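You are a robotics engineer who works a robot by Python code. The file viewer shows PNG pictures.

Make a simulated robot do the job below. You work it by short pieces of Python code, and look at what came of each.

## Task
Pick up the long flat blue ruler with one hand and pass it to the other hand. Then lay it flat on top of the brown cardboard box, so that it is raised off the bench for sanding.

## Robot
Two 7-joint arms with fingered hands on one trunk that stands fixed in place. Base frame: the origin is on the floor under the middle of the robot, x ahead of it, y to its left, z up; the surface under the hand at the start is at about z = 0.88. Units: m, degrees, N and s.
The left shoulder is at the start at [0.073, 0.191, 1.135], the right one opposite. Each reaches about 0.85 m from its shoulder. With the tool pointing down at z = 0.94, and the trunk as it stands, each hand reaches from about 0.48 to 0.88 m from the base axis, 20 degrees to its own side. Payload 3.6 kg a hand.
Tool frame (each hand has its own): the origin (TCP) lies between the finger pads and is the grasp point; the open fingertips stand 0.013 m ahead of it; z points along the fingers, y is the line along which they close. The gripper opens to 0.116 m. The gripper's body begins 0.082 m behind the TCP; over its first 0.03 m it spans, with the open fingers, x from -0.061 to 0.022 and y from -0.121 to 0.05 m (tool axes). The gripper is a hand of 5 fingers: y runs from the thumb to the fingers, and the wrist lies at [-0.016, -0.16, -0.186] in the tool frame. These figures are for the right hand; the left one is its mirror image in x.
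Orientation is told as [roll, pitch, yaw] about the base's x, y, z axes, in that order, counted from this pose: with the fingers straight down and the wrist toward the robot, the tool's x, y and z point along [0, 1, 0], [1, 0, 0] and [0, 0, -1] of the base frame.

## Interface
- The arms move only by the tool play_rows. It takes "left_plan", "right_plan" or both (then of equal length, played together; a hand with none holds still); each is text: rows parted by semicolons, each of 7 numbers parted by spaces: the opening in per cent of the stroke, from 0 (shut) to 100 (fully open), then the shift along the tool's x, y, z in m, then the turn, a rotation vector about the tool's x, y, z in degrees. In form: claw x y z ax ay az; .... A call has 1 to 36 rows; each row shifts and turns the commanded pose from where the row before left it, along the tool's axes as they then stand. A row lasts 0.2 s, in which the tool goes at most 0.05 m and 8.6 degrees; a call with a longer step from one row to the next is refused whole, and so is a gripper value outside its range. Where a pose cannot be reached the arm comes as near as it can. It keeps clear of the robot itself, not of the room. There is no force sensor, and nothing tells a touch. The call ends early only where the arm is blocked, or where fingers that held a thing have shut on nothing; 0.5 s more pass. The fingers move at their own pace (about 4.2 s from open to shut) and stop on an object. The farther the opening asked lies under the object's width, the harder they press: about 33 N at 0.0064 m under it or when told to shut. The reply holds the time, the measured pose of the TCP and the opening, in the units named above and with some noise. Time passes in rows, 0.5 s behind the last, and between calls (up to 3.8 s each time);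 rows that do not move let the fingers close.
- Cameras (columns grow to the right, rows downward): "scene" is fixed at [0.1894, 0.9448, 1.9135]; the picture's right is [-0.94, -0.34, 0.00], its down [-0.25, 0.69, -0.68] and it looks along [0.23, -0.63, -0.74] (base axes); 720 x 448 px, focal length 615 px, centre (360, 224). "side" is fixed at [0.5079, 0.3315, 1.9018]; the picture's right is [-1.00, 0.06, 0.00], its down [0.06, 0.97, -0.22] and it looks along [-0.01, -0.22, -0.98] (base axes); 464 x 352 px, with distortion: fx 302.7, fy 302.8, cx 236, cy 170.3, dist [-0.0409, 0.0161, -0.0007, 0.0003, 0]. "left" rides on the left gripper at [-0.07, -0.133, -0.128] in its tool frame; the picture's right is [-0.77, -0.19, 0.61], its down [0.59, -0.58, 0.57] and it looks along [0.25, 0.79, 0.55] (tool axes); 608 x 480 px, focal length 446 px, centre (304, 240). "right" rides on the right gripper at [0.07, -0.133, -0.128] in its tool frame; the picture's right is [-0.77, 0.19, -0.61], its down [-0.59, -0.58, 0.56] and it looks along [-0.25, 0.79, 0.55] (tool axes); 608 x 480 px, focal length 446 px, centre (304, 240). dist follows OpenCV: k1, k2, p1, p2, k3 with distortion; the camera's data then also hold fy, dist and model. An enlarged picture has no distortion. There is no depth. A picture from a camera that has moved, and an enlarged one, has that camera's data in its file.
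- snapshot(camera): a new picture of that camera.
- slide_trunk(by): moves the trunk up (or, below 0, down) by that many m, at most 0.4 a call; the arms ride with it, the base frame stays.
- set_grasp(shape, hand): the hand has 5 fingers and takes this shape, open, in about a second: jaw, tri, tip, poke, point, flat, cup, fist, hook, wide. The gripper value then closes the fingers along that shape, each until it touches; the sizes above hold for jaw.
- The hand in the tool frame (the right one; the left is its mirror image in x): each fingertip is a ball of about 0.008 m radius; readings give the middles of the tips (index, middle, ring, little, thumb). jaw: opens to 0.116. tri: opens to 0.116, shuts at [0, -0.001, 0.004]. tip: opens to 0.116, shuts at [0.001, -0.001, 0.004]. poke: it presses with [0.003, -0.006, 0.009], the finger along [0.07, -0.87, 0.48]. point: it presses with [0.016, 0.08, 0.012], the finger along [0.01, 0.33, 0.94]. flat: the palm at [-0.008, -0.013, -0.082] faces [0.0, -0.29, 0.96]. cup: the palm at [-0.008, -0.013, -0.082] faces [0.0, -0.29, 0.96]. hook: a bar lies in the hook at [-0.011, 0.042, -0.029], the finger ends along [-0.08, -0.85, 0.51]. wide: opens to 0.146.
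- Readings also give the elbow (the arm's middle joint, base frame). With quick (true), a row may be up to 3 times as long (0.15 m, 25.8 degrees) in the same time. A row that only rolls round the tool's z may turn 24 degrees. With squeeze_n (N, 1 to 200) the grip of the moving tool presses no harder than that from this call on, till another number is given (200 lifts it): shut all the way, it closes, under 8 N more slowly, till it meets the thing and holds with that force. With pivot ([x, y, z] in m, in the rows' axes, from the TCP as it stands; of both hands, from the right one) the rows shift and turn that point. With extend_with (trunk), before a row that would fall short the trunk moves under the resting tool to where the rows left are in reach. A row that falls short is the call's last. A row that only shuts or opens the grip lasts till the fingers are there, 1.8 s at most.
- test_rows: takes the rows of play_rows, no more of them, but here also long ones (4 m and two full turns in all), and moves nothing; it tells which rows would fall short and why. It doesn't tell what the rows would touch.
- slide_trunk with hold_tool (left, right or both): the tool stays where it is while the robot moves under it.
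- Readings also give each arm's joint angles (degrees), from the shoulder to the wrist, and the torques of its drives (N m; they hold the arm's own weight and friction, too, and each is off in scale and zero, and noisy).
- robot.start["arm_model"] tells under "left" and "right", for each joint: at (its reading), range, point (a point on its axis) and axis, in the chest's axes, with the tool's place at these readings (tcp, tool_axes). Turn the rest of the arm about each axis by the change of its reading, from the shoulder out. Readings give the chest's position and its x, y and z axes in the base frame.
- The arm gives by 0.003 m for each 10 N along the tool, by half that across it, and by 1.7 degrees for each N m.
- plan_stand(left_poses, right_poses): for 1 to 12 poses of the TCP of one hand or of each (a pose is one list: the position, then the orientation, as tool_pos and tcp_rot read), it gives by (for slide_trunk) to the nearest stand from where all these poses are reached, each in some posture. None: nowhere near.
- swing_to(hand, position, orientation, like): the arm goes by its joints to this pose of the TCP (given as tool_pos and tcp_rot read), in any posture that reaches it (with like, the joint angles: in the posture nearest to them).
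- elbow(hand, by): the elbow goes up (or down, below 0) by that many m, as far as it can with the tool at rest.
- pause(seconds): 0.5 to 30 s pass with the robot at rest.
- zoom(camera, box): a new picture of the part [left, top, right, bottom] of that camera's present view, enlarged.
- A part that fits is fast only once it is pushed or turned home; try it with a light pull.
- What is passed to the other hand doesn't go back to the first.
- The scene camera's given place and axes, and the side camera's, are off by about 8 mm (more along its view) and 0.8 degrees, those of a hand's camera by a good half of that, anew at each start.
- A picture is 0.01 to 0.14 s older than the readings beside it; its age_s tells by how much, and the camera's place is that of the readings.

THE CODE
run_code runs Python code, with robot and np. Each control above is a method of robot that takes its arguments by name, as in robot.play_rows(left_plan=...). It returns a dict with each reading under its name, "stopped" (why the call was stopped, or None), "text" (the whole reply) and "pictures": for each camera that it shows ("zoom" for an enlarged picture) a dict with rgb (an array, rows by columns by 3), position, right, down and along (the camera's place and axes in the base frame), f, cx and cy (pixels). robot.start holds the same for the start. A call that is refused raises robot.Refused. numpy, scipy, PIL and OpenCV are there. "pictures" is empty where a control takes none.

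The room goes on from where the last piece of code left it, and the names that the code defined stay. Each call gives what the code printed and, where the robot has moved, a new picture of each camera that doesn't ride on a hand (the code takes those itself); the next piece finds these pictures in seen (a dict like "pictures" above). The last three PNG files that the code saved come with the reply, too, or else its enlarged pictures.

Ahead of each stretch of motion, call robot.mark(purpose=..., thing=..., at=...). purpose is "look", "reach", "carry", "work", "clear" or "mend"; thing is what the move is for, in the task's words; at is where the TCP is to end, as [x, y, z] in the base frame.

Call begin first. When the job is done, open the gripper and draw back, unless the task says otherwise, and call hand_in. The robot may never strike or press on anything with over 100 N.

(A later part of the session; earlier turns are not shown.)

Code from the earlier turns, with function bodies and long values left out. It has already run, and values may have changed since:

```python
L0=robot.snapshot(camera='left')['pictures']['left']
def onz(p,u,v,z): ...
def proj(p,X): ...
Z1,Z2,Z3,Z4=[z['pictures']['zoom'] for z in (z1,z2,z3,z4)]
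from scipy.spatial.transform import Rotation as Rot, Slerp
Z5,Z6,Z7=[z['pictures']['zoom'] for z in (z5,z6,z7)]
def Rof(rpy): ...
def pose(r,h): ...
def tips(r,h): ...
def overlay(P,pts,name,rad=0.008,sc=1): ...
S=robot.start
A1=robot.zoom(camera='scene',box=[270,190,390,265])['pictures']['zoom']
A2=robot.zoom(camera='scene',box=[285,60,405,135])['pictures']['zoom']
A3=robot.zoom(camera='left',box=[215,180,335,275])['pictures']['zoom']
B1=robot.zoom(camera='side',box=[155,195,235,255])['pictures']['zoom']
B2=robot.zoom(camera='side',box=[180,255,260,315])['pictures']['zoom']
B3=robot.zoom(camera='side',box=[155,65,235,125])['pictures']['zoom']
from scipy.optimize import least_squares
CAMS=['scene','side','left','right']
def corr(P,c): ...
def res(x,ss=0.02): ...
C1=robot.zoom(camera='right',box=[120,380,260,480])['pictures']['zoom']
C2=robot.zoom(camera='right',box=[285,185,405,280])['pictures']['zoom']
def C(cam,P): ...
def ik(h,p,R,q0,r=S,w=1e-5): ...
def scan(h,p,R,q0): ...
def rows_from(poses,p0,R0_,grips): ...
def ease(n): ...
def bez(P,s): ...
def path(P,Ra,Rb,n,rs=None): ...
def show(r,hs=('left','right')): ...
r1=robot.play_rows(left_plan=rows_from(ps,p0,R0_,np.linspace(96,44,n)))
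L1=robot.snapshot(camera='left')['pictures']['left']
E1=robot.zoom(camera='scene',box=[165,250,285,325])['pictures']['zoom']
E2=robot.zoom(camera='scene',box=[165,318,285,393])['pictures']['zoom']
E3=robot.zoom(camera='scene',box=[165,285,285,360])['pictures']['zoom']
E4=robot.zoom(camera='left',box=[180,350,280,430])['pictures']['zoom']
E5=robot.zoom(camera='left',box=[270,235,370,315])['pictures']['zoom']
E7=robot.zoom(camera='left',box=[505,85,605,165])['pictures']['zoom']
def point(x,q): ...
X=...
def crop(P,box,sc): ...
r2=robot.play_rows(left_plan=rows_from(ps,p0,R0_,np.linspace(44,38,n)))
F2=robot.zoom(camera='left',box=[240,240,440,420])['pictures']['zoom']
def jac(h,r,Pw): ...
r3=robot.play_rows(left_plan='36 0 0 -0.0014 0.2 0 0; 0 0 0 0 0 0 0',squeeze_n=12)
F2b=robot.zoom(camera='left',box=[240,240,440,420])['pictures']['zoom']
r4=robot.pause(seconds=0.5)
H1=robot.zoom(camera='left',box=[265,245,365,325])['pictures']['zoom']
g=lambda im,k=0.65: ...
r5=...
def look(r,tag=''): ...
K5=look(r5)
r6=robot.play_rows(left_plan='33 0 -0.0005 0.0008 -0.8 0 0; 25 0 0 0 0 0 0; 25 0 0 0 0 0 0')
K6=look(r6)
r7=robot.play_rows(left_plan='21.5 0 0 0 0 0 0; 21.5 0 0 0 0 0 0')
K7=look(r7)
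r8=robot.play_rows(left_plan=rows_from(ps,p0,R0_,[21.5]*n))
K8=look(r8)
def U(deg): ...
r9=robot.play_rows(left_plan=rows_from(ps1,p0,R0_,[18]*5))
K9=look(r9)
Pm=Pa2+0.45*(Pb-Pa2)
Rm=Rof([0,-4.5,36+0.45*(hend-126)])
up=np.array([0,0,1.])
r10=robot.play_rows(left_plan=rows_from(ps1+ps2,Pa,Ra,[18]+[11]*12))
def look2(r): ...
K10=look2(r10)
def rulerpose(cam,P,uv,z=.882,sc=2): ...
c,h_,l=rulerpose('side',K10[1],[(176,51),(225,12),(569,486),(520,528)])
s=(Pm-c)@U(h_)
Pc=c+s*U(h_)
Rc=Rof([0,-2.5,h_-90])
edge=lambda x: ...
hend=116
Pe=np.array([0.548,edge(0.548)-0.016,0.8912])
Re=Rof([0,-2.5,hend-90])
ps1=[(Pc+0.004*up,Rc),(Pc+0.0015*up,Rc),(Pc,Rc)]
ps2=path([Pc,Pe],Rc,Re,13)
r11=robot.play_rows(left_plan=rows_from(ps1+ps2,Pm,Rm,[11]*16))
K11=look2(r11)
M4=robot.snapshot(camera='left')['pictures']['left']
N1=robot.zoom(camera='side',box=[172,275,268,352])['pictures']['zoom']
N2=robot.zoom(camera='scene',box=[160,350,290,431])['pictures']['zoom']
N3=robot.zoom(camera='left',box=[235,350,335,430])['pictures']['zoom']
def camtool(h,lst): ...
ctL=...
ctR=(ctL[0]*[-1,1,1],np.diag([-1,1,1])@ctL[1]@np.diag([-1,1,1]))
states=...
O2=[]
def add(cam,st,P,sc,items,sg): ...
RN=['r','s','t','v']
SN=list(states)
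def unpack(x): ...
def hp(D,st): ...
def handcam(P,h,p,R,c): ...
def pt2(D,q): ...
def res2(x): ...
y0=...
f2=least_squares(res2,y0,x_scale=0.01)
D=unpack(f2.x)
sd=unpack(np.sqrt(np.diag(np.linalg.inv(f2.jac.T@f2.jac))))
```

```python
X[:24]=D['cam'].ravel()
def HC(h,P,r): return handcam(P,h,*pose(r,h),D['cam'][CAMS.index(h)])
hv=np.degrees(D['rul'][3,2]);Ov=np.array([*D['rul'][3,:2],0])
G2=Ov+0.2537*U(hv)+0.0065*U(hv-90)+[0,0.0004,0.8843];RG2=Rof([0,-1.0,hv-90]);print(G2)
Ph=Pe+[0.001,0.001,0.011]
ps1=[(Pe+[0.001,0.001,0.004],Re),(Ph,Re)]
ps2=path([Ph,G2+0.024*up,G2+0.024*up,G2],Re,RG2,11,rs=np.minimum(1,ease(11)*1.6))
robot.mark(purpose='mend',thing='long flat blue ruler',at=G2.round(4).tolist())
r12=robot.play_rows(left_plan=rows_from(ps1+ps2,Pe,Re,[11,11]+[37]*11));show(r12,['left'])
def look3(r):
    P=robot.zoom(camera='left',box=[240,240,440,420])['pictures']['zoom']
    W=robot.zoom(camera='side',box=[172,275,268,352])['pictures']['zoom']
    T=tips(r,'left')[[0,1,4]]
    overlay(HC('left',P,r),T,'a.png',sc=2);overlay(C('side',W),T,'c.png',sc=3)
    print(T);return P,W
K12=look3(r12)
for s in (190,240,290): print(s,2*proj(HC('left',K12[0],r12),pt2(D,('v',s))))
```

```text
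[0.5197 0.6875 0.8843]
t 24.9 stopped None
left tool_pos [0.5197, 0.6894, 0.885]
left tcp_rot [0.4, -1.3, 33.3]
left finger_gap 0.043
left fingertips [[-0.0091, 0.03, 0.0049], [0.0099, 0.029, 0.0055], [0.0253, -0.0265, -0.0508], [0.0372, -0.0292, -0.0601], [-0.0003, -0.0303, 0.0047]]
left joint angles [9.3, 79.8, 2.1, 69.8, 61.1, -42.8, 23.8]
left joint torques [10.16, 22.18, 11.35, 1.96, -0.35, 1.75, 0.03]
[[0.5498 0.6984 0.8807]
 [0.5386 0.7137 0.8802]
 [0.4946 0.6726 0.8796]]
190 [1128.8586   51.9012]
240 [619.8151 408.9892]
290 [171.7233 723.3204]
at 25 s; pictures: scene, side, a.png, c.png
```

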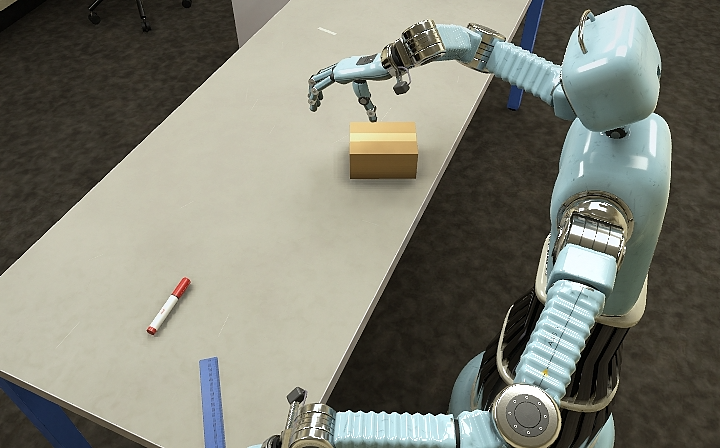

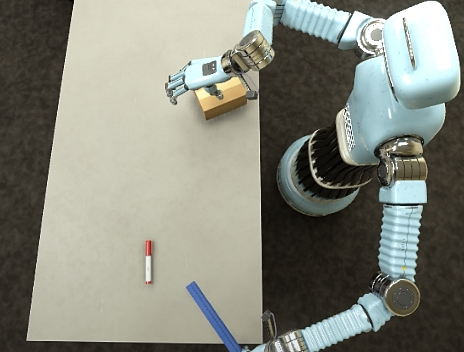

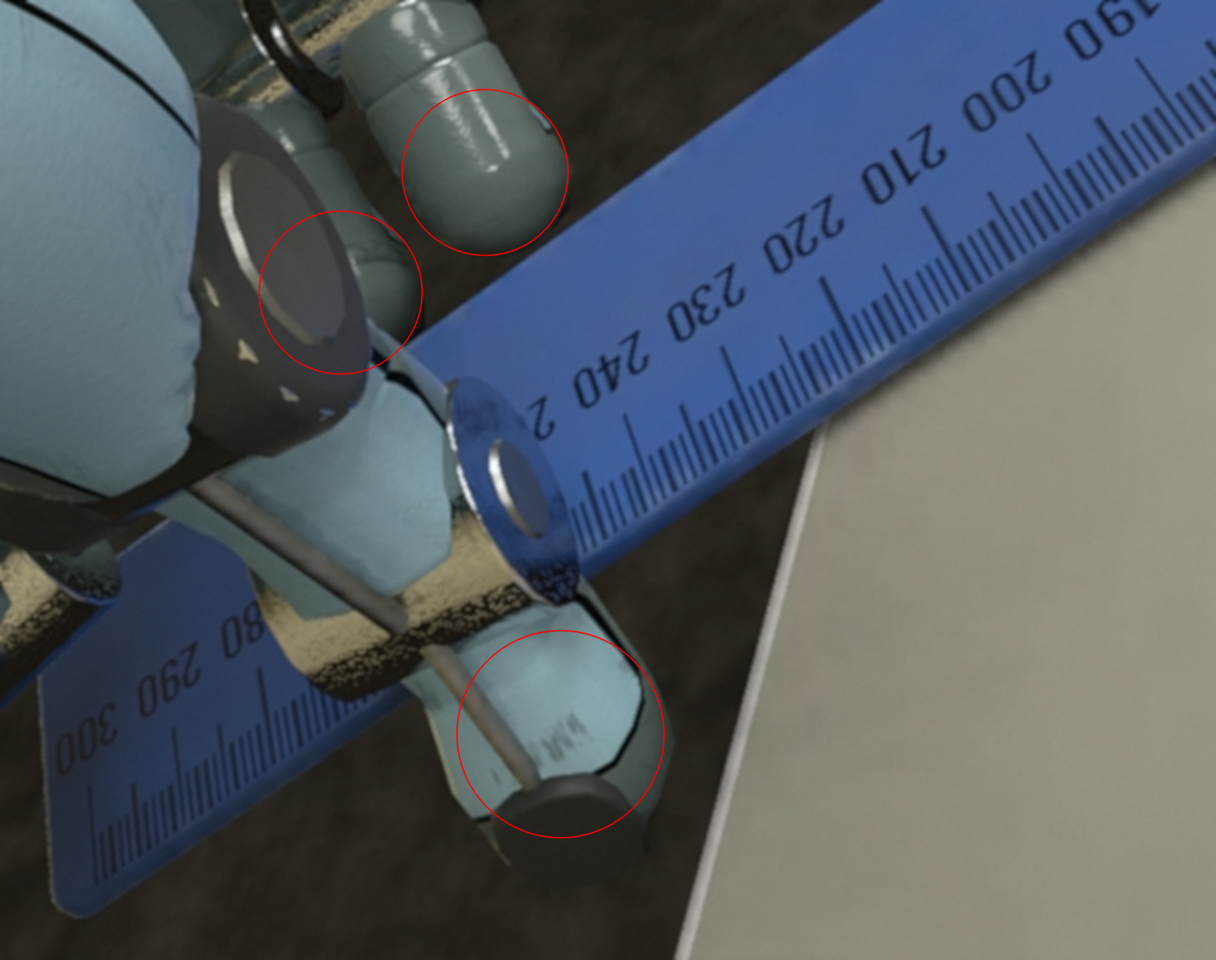

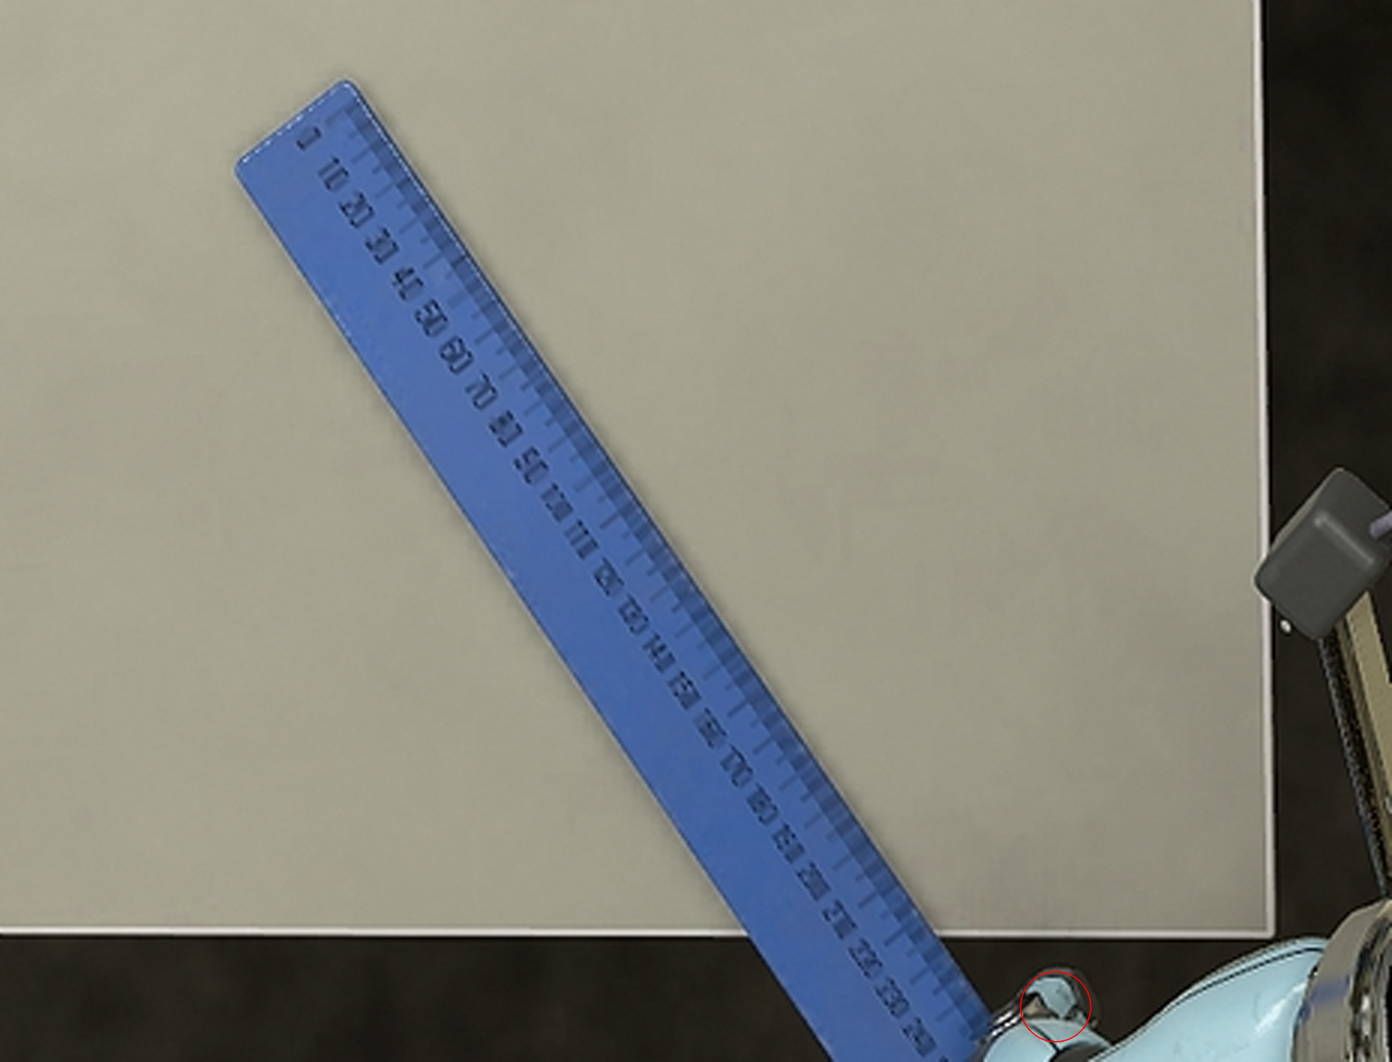

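```python
robot.mark(purpose='reach',thing='long flat blue ruler',at=(G2-0.0008*up).round(4).tolist())
r13=robot.play_rows(left_plan='37 0 -0.0007 0.0008 0 0 0; 24 0 0 0 0 0 0; 24 0 0 0 0 0 0; 24 0 0 0 0 0 0',squeeze_n=20);show(r13,['left'])
cmdL=(G2+RG2@[0,-0.0007,0.0008],RG2)
K13=look3(r13)
```

```text
t 26.3 stopped stopped in row 4 (left hand): the held thing left the tool; the commanded pose is now the measured one
left tool_pos [0.5191, 0.6877, 0.8837]
left tcp_rot [0.4, -1.2, 33.3]
left finger_gap 0.0191
left fingertips [[-0.0081, 0.0206, 0.0048], [0.0092, 0.0208, 0.0053], [0.0249, -0.0276, -0.0533], [0.0372, -0.0296, -0.0611], [-0.0008, -0.0185, 0.0042]]
left joint angles [8.9, 79.7, 2.2, 70.1, 60.9, -42.7, 24.2]
left joint torques [10.69, 23.07, 11.5, 1.85, -0.29, 1.71, -0.03]
[[0.5408 0.6923 0.8793]
 [0.5315 0.7069 0.8789]
 [0.5041 0.6769 0.8791]]
at 27 s; pictures: scene, side, a.png, c.png
```

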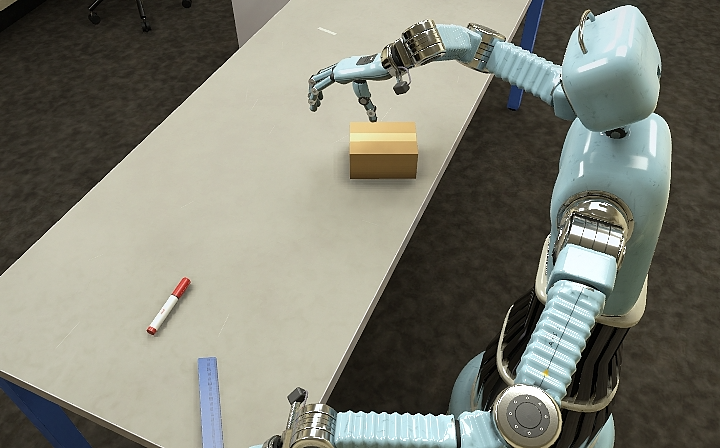

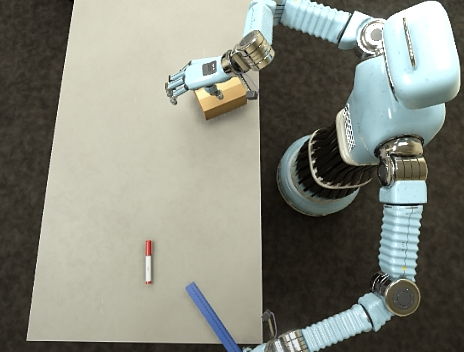

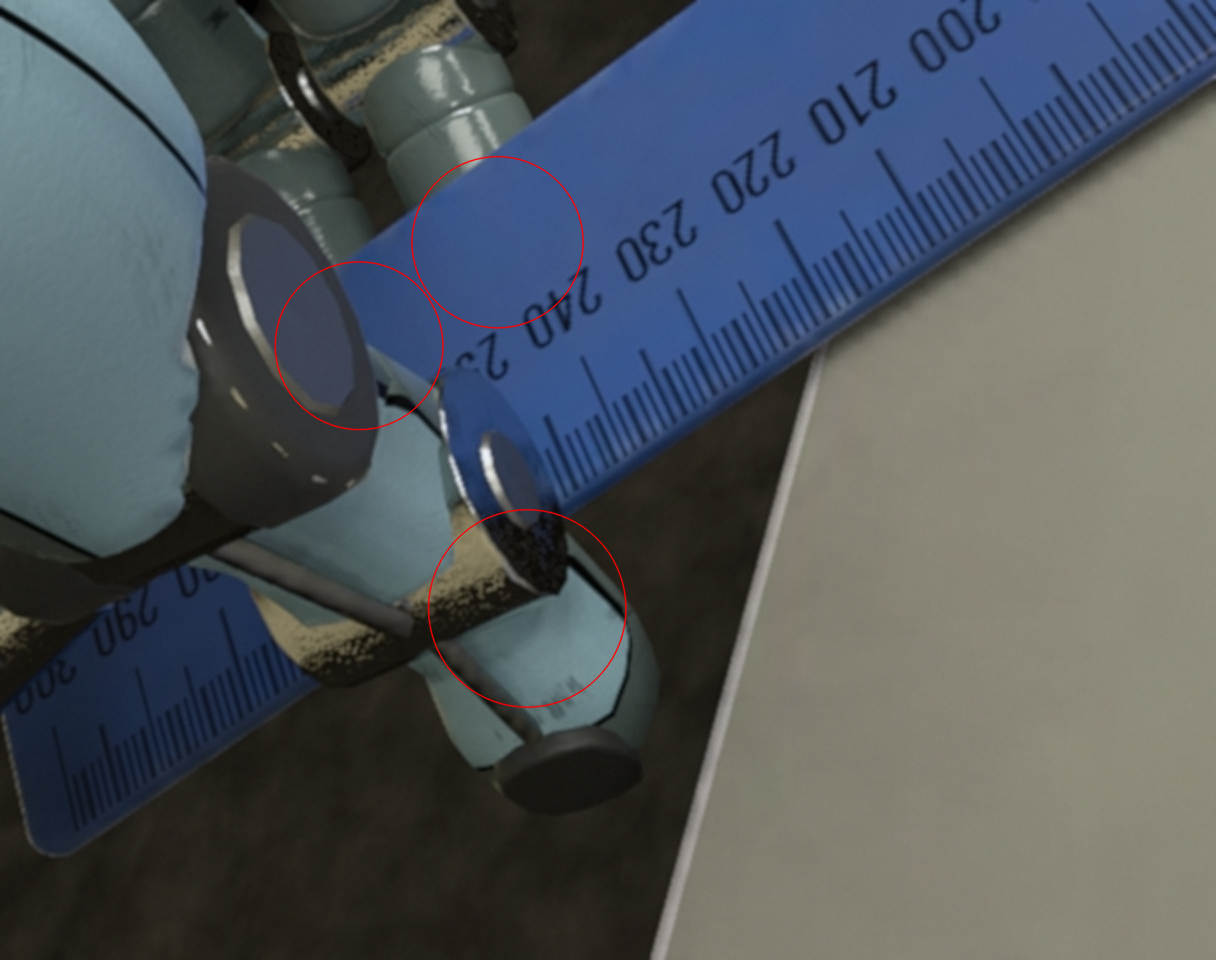

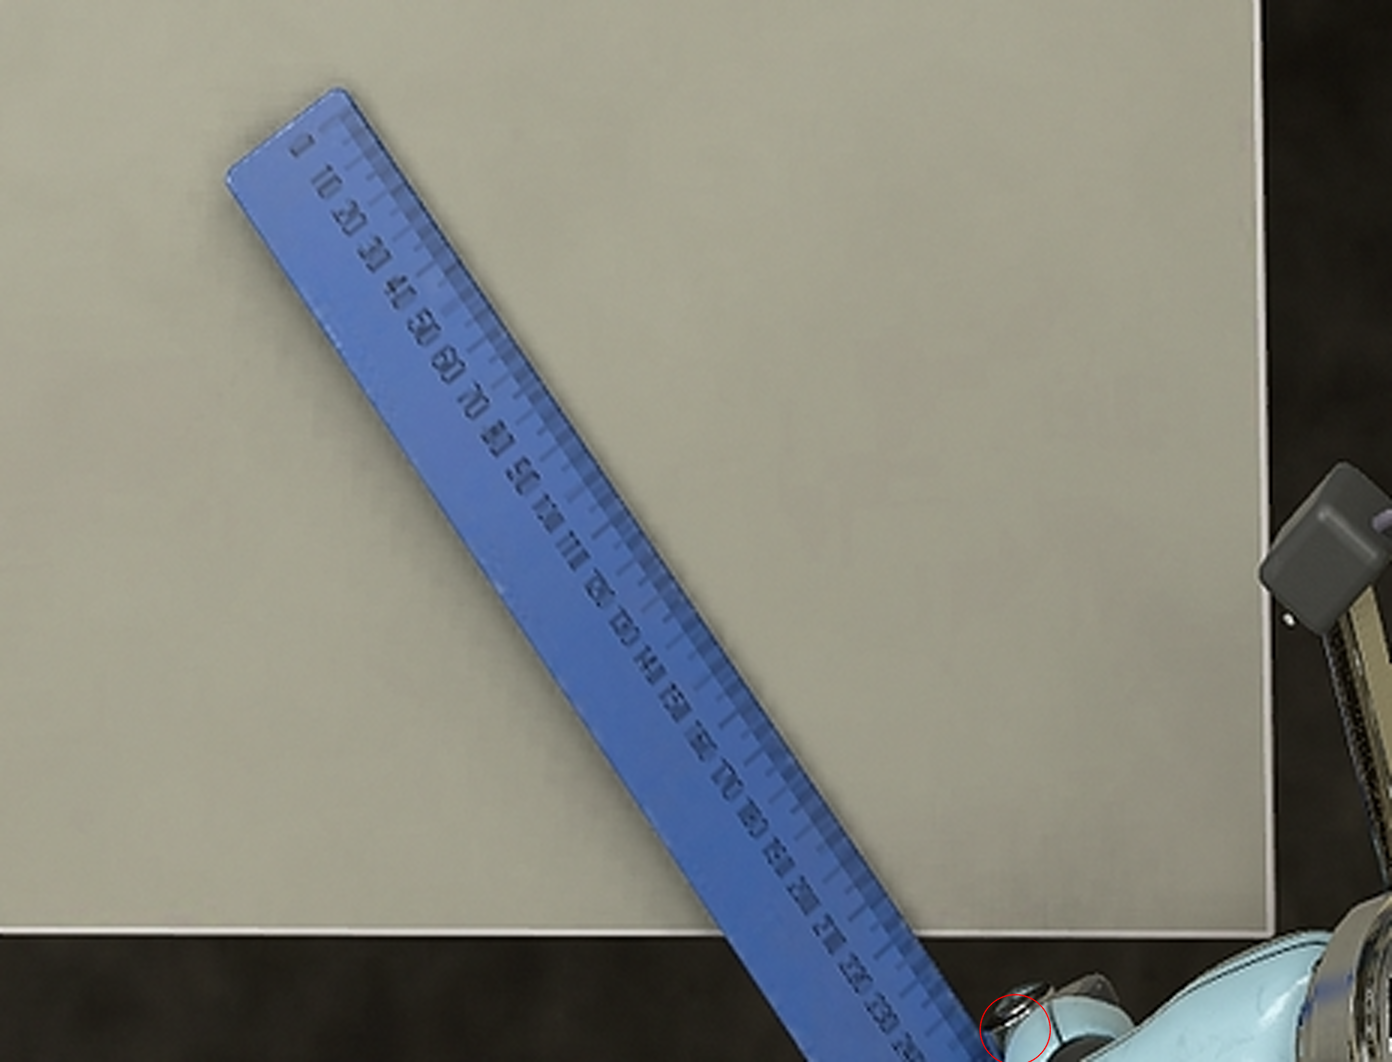

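```python
p0,R0_=pose(r13,'left')
piv=np.array([0,0.022,0.005])
for b_ in (20,25,30,35,40):
    Rn=Rof([0,b_,hv-90]);pn=p0+R0_@piv-Rn@piv+0.004*up
    t=robot.test_rows(left_plan=rows_from([(pn,Rn),(pn+0.008*U(hv-90)+0.01*up,Rn),(pn+0.04*up,Rn)],p0,R0_,[24]*3))
    q,e=ik('left',pn,Rn,np.array(r13['left_joint angles']),r13)
    print(b_,t['text'][:400],q.round(0),round(e,4))
for p,rpy in [([.42,-.207,.963],[0,90,-70]),([.42,-.207,1.0],[0,90,-70]),([.58,-.03,1.03],[0,0,0]),([.58,-.03,1.03],[0,15,-10]),([.5,-.05,1.03],[0,0,-20]),([.5,-.12,1.03],[0,45,-35])]:
    print(p,rpy);scan('right',np.array(p),Rof(rpy),np.array([60,60,-30,100,100,-90,100.]))
for p,rpy in [([.58,.195,1.03],[0,0,0]),([.62,.19,1.03],[0,15,-10]),([.577,.16,1.03],[0,0,-20])]:
    print(p,rpy);scan('left',np.array(p),Rof(rpy),np.array(S['left_joint angles']))
K13b=look3(r13)
N2b=robot.zoom(camera='scene',box=[140,348,300,448])['pictures']['zoom'];overlay(N2b,[],'b.png',sc=2)
```

```text
20 every row is in reach
left fingertips at the last pose, as now bent (base frame): [[0.542, 0.693, 0.923], [0.532, 0.709, 0.923], [0.501, 0.708, 0.993], [0.496, 0.718, 1.002], [0.502, 0.677, 0.938]] [ 48.  73.  -9.  34.  61. -70.  -3.] 0.0
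25 left hand would fall short: row 2, 3 (row 2: the arm is stretched; short by 0.014 m and 1.0 degrees; no clear posture reaches the last pose from here; it does with the tool turned by [14.0, -4.0, -4.0] degrees about the base axes; with extend_with the robot looks for a place from which the rows are in reach)
left fingertips at the last pose, as now bent (base frame): [[0.542, 0.693, 0.923], [0.532 [ 69.  71. -38.  11.  77. -68. -14.] 0.0042
30 left hand would fall short: row 1, 2, 3 (row 1: the arm is stretched; short by 0.004 m and 7.0 degrees; no clear posture reaches the last pose from here; it does with the tool turned by [27.0, -8.0, -11.0] degrees about the base axes; with extend_with the robot looks for a place from which the rows are in reach)
left fingertips at the last pose, as now bent (base frame): [[0.542, 0.693, 0.924], [0 [ 74.  72. -73.  11. 106. -67. -13.] 0.0176
35 left hand would fall short: row 1, 2, 3 (row 1: the arm is stretched; short by 0.006 m and 12.0 degrees; no clear posture reaches the last pose from here; it does with the tool turned by [26.0, -8.0, -12.0] degrees about the base axes; with extend_with the robot looks for a place from which the rows are in reach)
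left fingertips at the last pose, as now bent (base frame): [[0.542, 0.693, 0.924], [ [ 75.  72. -79.  11. 109. -69. -12.] 0.0311
40 left hand would fall short: row 1, 2, 3 (row 1: the arm is stretched; short by 0.009 m and 16.0 degrees; no clear posture reaches the last pose from here; it does with the tool turned by [17.0, -25.0, 0.0] degrees about the base axes; with extend_with the robot looks for a place from which the rows are in reach)
left fingertips at the last pose, as now bent (base frame): [[0.542, 0.693, 0.923], [0 [ 76.  72. -82.  11. 109. -70. -11.] 0.0449
[0.42, -0.207, 0.963] [0, 90, -70]
    [ 77.  91. -80.  99. 143. -76.  82.] [ 0.2012 -0.4715  1.196 ]
    [ 66.  90. -65.  98. 139. -79.  85.] [ 0.1979 -0.4758  1.176 ]
    [ 55.  88. -50.  98. 135. -83.  89.] [ 0.1952 -0.4788  1.1521]
    [ 45.  83. -35.  97. 129. -88.  94.] [ 0.1938 -0.4791  1.1209]
    [ 38.  75. -20.  97. 122. -95.  99.] [ 0.1955 -0.473   1.0782]
    [  34.   63.   -5.   97.  112. -107.  105.] [ 0.2048 -0.4514  1.0221]
    [  35.   47.   10.   97.  101. -124.  111.] [ 0.2272 -0.4035  0.9639]
    [  40.   31.   25.   97.   86. -142.  112.] [ 0.2617 -0.3331  0.928 ]
[0.42, -0.207, 1.0] [0, 90, -70]
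    [ 82.  93. -80.  99. 144. -80.  85.] [ 0.1957 -0.471   1.2095]
    [ 71.  92. -65.  98. 141. -83.  88.] [ 0.1943 -0.4752  1.1908]
    [ 59.  90. -50.  98. 137. -86.  92.] [ 0.1937 -0.4783  1.1683]
    [ 49.  85. -35.  98. 133. -90.  96.] [ 0.1947 -0.4792  1.1389]
    [ 42.  78. -20.  97. 126. -97. 102.] [ 0.1994 -0.4746  1.0981]
    [  38.   66.   -5.   97.  117. -108.  108.] [ 0.2126 -0.4555  1.043 ]
    [  39.   50.   10.   97.  106. -124.  115.] [ 0.2395 -0.4097  0.9844]
    [  44.   33.   25.   97.   93. -143.  120.] [ 0.2774 -0.3394  0.9481]
[0.58, -0.03, 1.03] [0, 0, 0]
    [105.  56. -80. 116.  57. -79.  89.] [ 0.3487 -0.3258  1.24  ]
    [ 94.  53. -65. 116.  52. -89.  82.] [ 0.3598 -0.3279  1.1869]
    [ 82.  46. -50. 115.  44. -98.  73.] [ 0.3673 -0.3163  1.1264]
    [  72.   35.  -35.  115.   33. -108.   61.] [ 0.368  -0.2832  1.0584]
    [  64.   18.  -20.  114.   14. -116.   41.] [ 0.3553 -0.2179  0.9924]
    [  59.   -2.   -5.  114.  -11. -117.   15.] [ 0.3243 -0.1229  0.9541]
    [  60.  -22.   10.  114.  -32. -109.   -6.] [ 0.285  -0.0319  0.9606]
[0.58, -0.03, 1.03] [0, 15, -10]
    [109.  50. -80. 100.  75. -84.  85.] [ 0.3593 -0.294   1.2527]
    [ 99.  47. -65. 100.  68. -95.  81.] [ 0.3721 -0.2948  1.2034]
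    [  89.   41.  -50.  100.   58. -105.   76.] [ 0.3813 -0.2826  1.1492]
    [  80.   31.  -35.   99.   44. -116.   66.] [ 0.3845 -0.2525  1.092 ]
    [  73.   18.  -20.   99.   23. -125.   50.] [ 0.3776 -0.2001  1.0393]
    [  70.    2.   -5.   98.   -4. -128.   29.] [ 0.358  -0.1292  1.0057]
    [  71.  -14.   10.   99.  -29. -123.    9.] [ 0.33   -0.0575  1.0012]
[0.5, -0.05, 1.03] [0, 0, -20]
    [ 110.   51.  -80.  127.   64. -103.  117.] [ 0.3562 -0.2967  1.2583]
    [  97.   47.  -65.  127.   57. -115.  110.] [ 0.3723 -0.2978  1.1949]
    [  84.   39.  -50.  127.   45. -127.   98.] [ 0.3805 -0.2812  1.1205]
    [  71.   25.  -35.  126.   21. -139.   75.] [ 0.3724 -0.2342  1.0348]
    [  60.    2.  -20.  125.  -23. -138.   33.] [ 0.3304 -0.1389  0.9573]
[0.5, -0.12, 1.03] [0, 45, -35]
    [107.  65. -80.  97. 106. -92.  90.] [ 0.3188 -0.3638  1.2545]
    [  97.   62.  -65.   97.  100. -100.   92.] [ 0.3299 -0.3663  1.2167]
    [  88.   58.  -50.   97.   93. -110.   93.] [ 0.3418 -0.3604  1.1749]
    [  79.   50.  -35.   96.   84. -121.   92.] [ 0.354  -0.342   1.1284]
    [  73.   39.  -20.   96.   70. -134.   89.] [ 0.3652 -0.3055  1.0803]
[0.58, 0.195, 1.03] [0, 0, 0]
    [ 98.  84. -80. 122.  60. -63.  72.] [0.2458 0.4416 1.2364]
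    [ 86.  82. -65. 122.  59. -69.  68.] [0.2514 0.4464 1.2069]
    [ 75.  78. -50. 121.  57. -75.  64.] [0.2586 0.4474 1.1716]
    [ 65.  71. -35. 121.  54. -83.  59.] [0.2689 0.441  1.1259]
    [ 56.  59. -20. 120.  47. -94.  50.] [0.284  0.4172 1.065 ]
    [  52.   41.   -5.  120.   34. -107.   34.] [0.3037 0.3562 0.9944]
    [  53.   18.   10.  120.   13. -117.   10.] [0.3205 0.2524 0.9476]
    [  59.   -2.   25.  120.  -10. -118.  -15.] [0.3261 0.1458 0.9504]
    [  68.  -16.   40.  121.  -27. -112.  -34.] [0.3234 0.0688 0.9836]
[0.62, 0.19, 1.03] [0, 15, -10]
    [101.  73. -80.  95.  86. -64.  39.] [0.2921 0.4049 1.2376]
    [ 91.  71. -65.  95.  81. -72.  38.] [0.2994 0.4084 1.2049]
    [ 82.  67. -50.  95.  75. -80.  36.] [0.3083 0.4058 1.1682]
    [ 74.  60. -35.  94.  67. -89.  33.] [0.3195 0.3939 1.1262]
    [ 68.  50. -20.  94.  57. -99.  27.] [0.3331 0.3668 1.0801]
    [  65.   37.   -5.   94.   41. -110.   17.] [0.3477 0.3187 1.0371]
    [  65.   22.   10.   94.   21. -119.    2.] [0.3597 0.2516 1.0106]
    [  69.    8.   25.   94.   -1. -121.  -16.] [0.3656 0.1799 1.0094]
    [  76.   -3.   40.   95.  -21. -119.  -32.] [0.3656 0.1183 1.0294]
[0.577, 0.16, 1.03] [0, 0, -20]
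    [ 97.  85. -80. 119.  71. -48.  49.] [0.2401 0.4459 1.2344]
    [ 85.  83. -65. 118.  70. -53.  46.] [0.2449 0.4506 1.2063]
    [ 74.  79. -50. 118.  69. -60.  43.] [0.2515 0.452  1.1729]
    [ 64.  73. -35. 117.  66. -69.  39.] [0.2611 0.4469 1.1297]
    [ 56.  62. -20. 117.  61. -80.  33.] [0.2759 0.4264 1.072 ]
    [ 51.  45.  -5. 117.  51. -96.  22.] [0.2968 0.3726 1.0039]
    [  52.   23.   10.  117.   34. -112.    5.] [0.3182 0.2775 0.9545]
    [  58.    3.   25.  117.   12. -120.  -18.] [0.3303 0.1734 0.9513]
    [  67.  -11.   40.  118.   -9. -121.  -39.] [0.3328 0.0937 0.9811]
[[0.5408 0.6923 0.8793]
 [0.5315 0.7069 0.8789]
 [0.5041 0.6769 0.8791]]
at 27 s; pictures: scene, side, a.png, c.png, b.png
```

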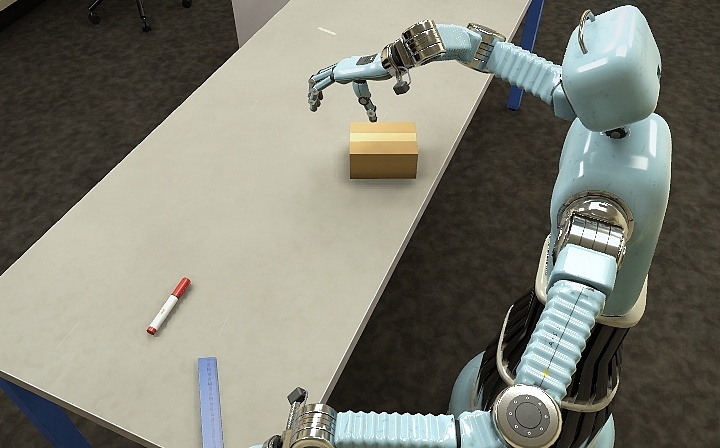

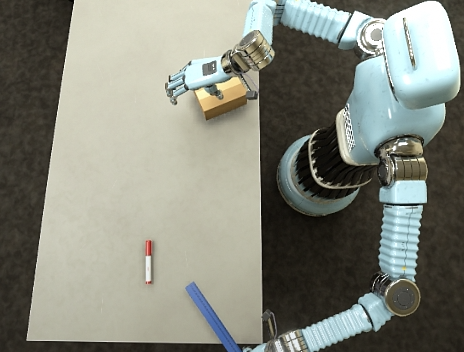

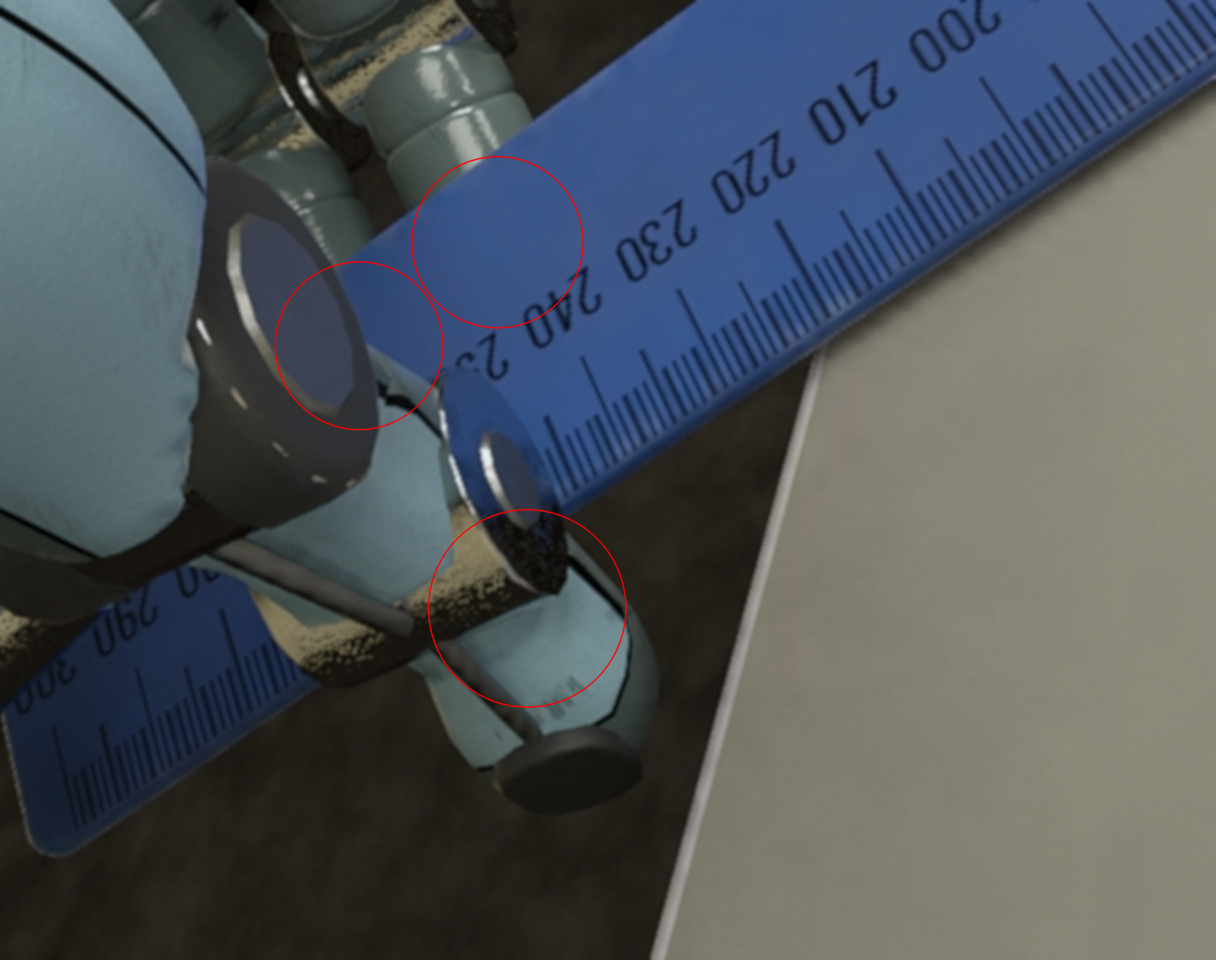

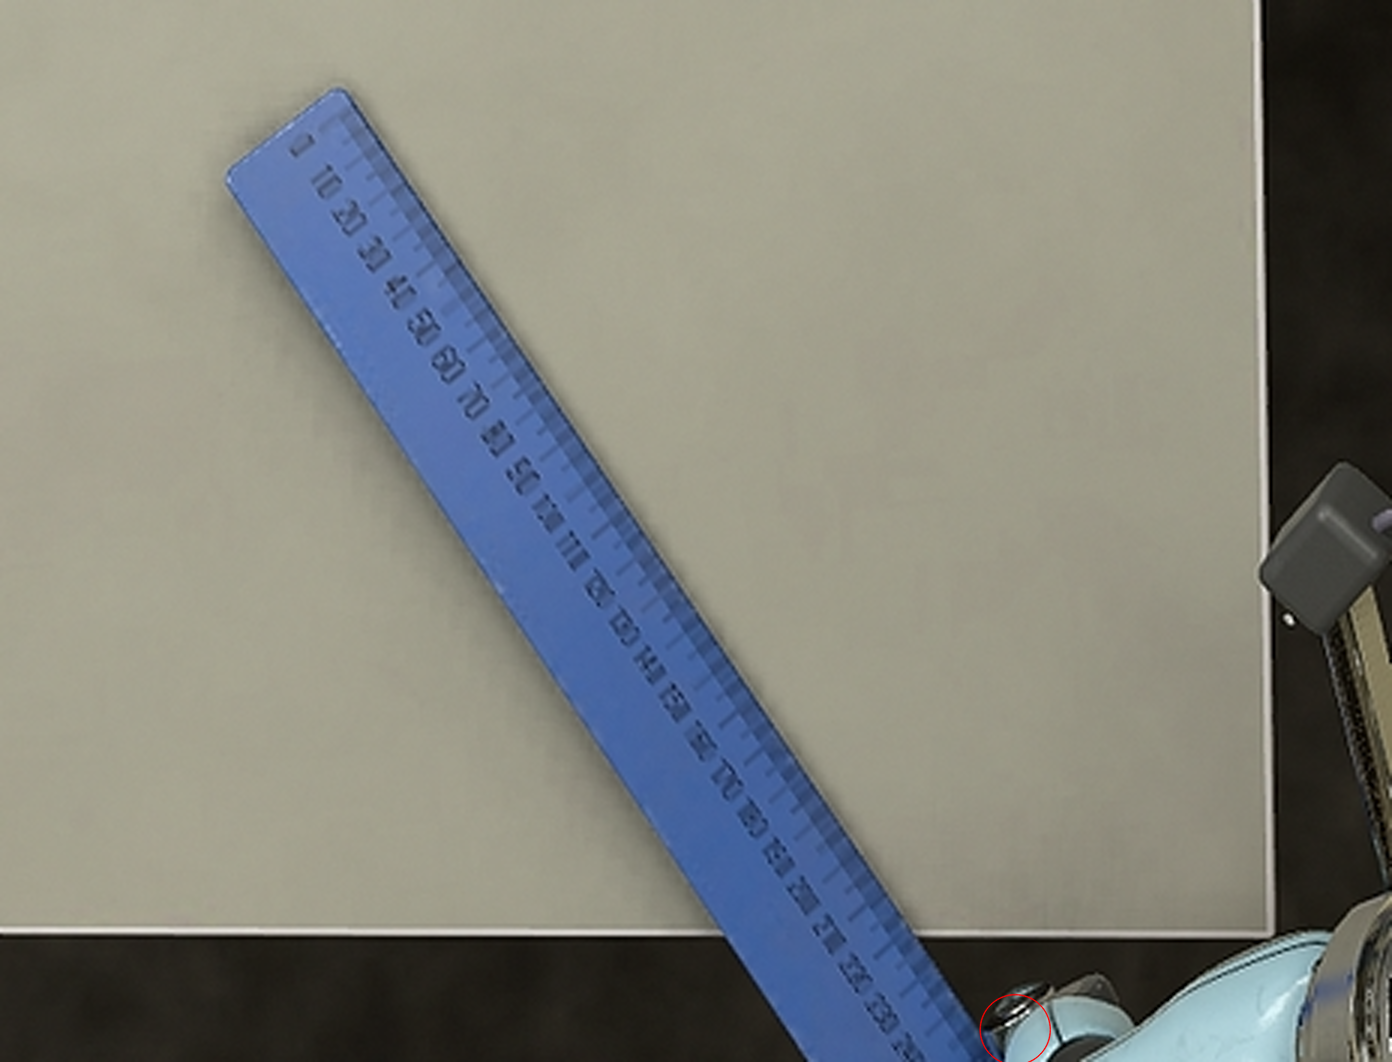

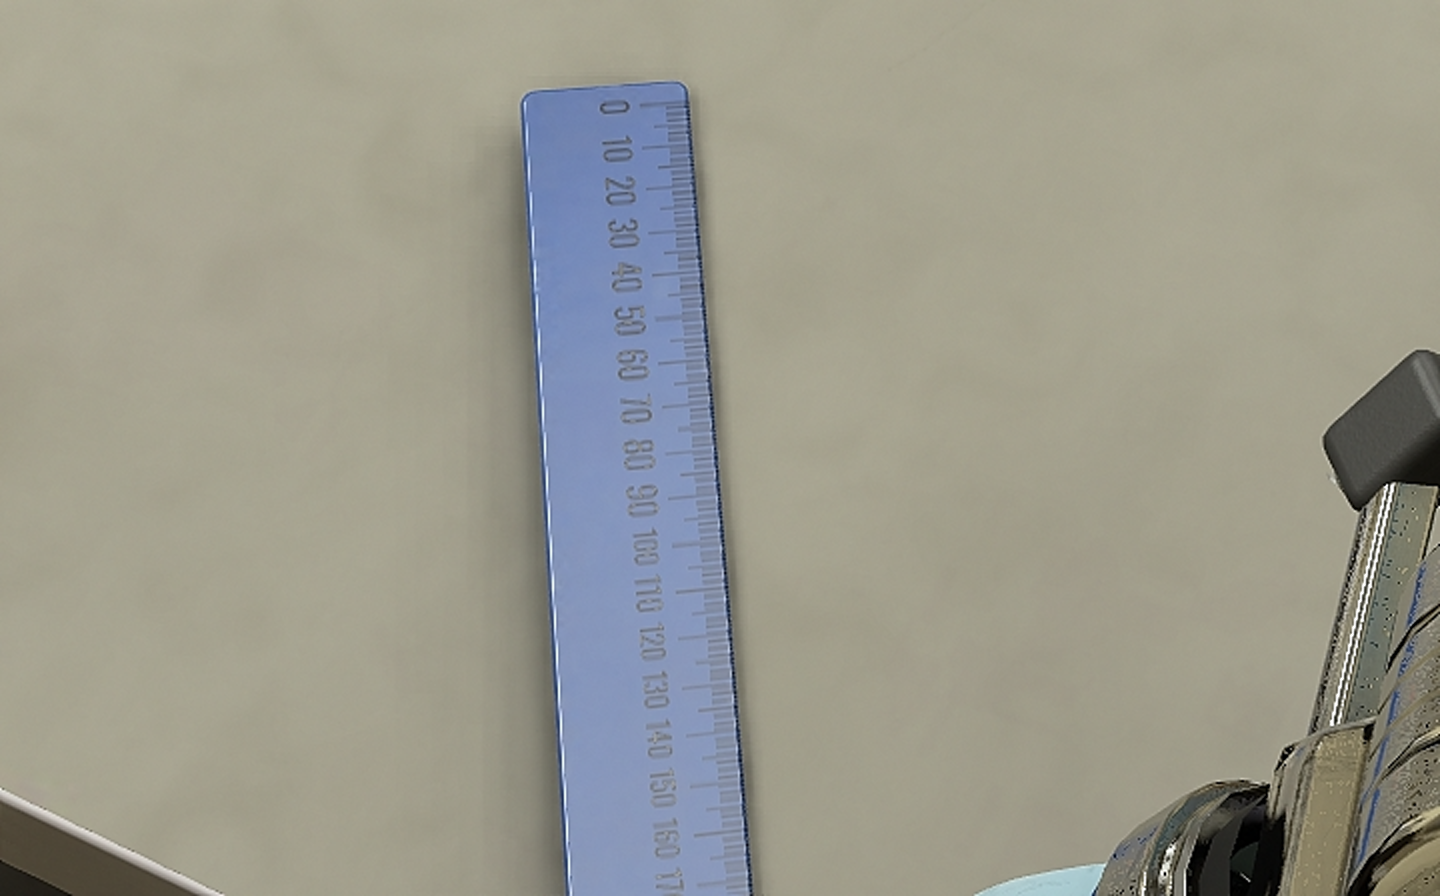

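```python
p0,R0_=pose(r13,'left');nrv=U(hv-90)
f0=p0+R0_@piv;Rn=Rof([0,19,33.0]);f1=f0-0.0045*nrv+0.0048*up
ps=[(f-R@piv,R) for f,R in path([f0,f1],R0_,Rn,10)]
robot.mark(purpose='mend',thing='long flat blue ruler',at=ps[-1][0].round(4).tolist())
r14=robot.play_rows(left_plan=rows_from(ps,p0,R0_,[24]*10));show(r14,['left']);cmdL=ps[-1];print(cmdL[0])
K14=look3(r14)
N2c=robot.zoom(camera='scene',box=[140,348,300,448])['pictures']['zoom'];overlay(N2c,[],'b.png',sc=2)
```

```text
t 28.8 stopped None
left tool_pos [0.5186, 0.6862, 0.8938]
left tcp_rot [-0.5, 18.9, 33.1]
left finger_gap 0.0266
left fingertips [[-0.009, 0.0204, 0.0049], [0.0106, 0.0225, 0.0053], [0.0264, -0.0259, -0.0505], [0.0372, -0.0285, -0.0601], [-0.0007, -0.0232, 0.0042]]
left joint angles [42.8, 76.3, -11.7, 40.9, 67.8, -68.0, 0.7]
left joint torques [15.46, 22.14, 7.18, 3.57, 0.02, 1.22, 0.02]
[0.5177 0.6869 0.8959]
[[0.5384 0.6883 0.8826]
 [0.5292 0.7057 0.8814]
 [0.4995 0.6729 0.8973]]
at 29 s; pictures: scene, side, a.png, c.png, b.png
```

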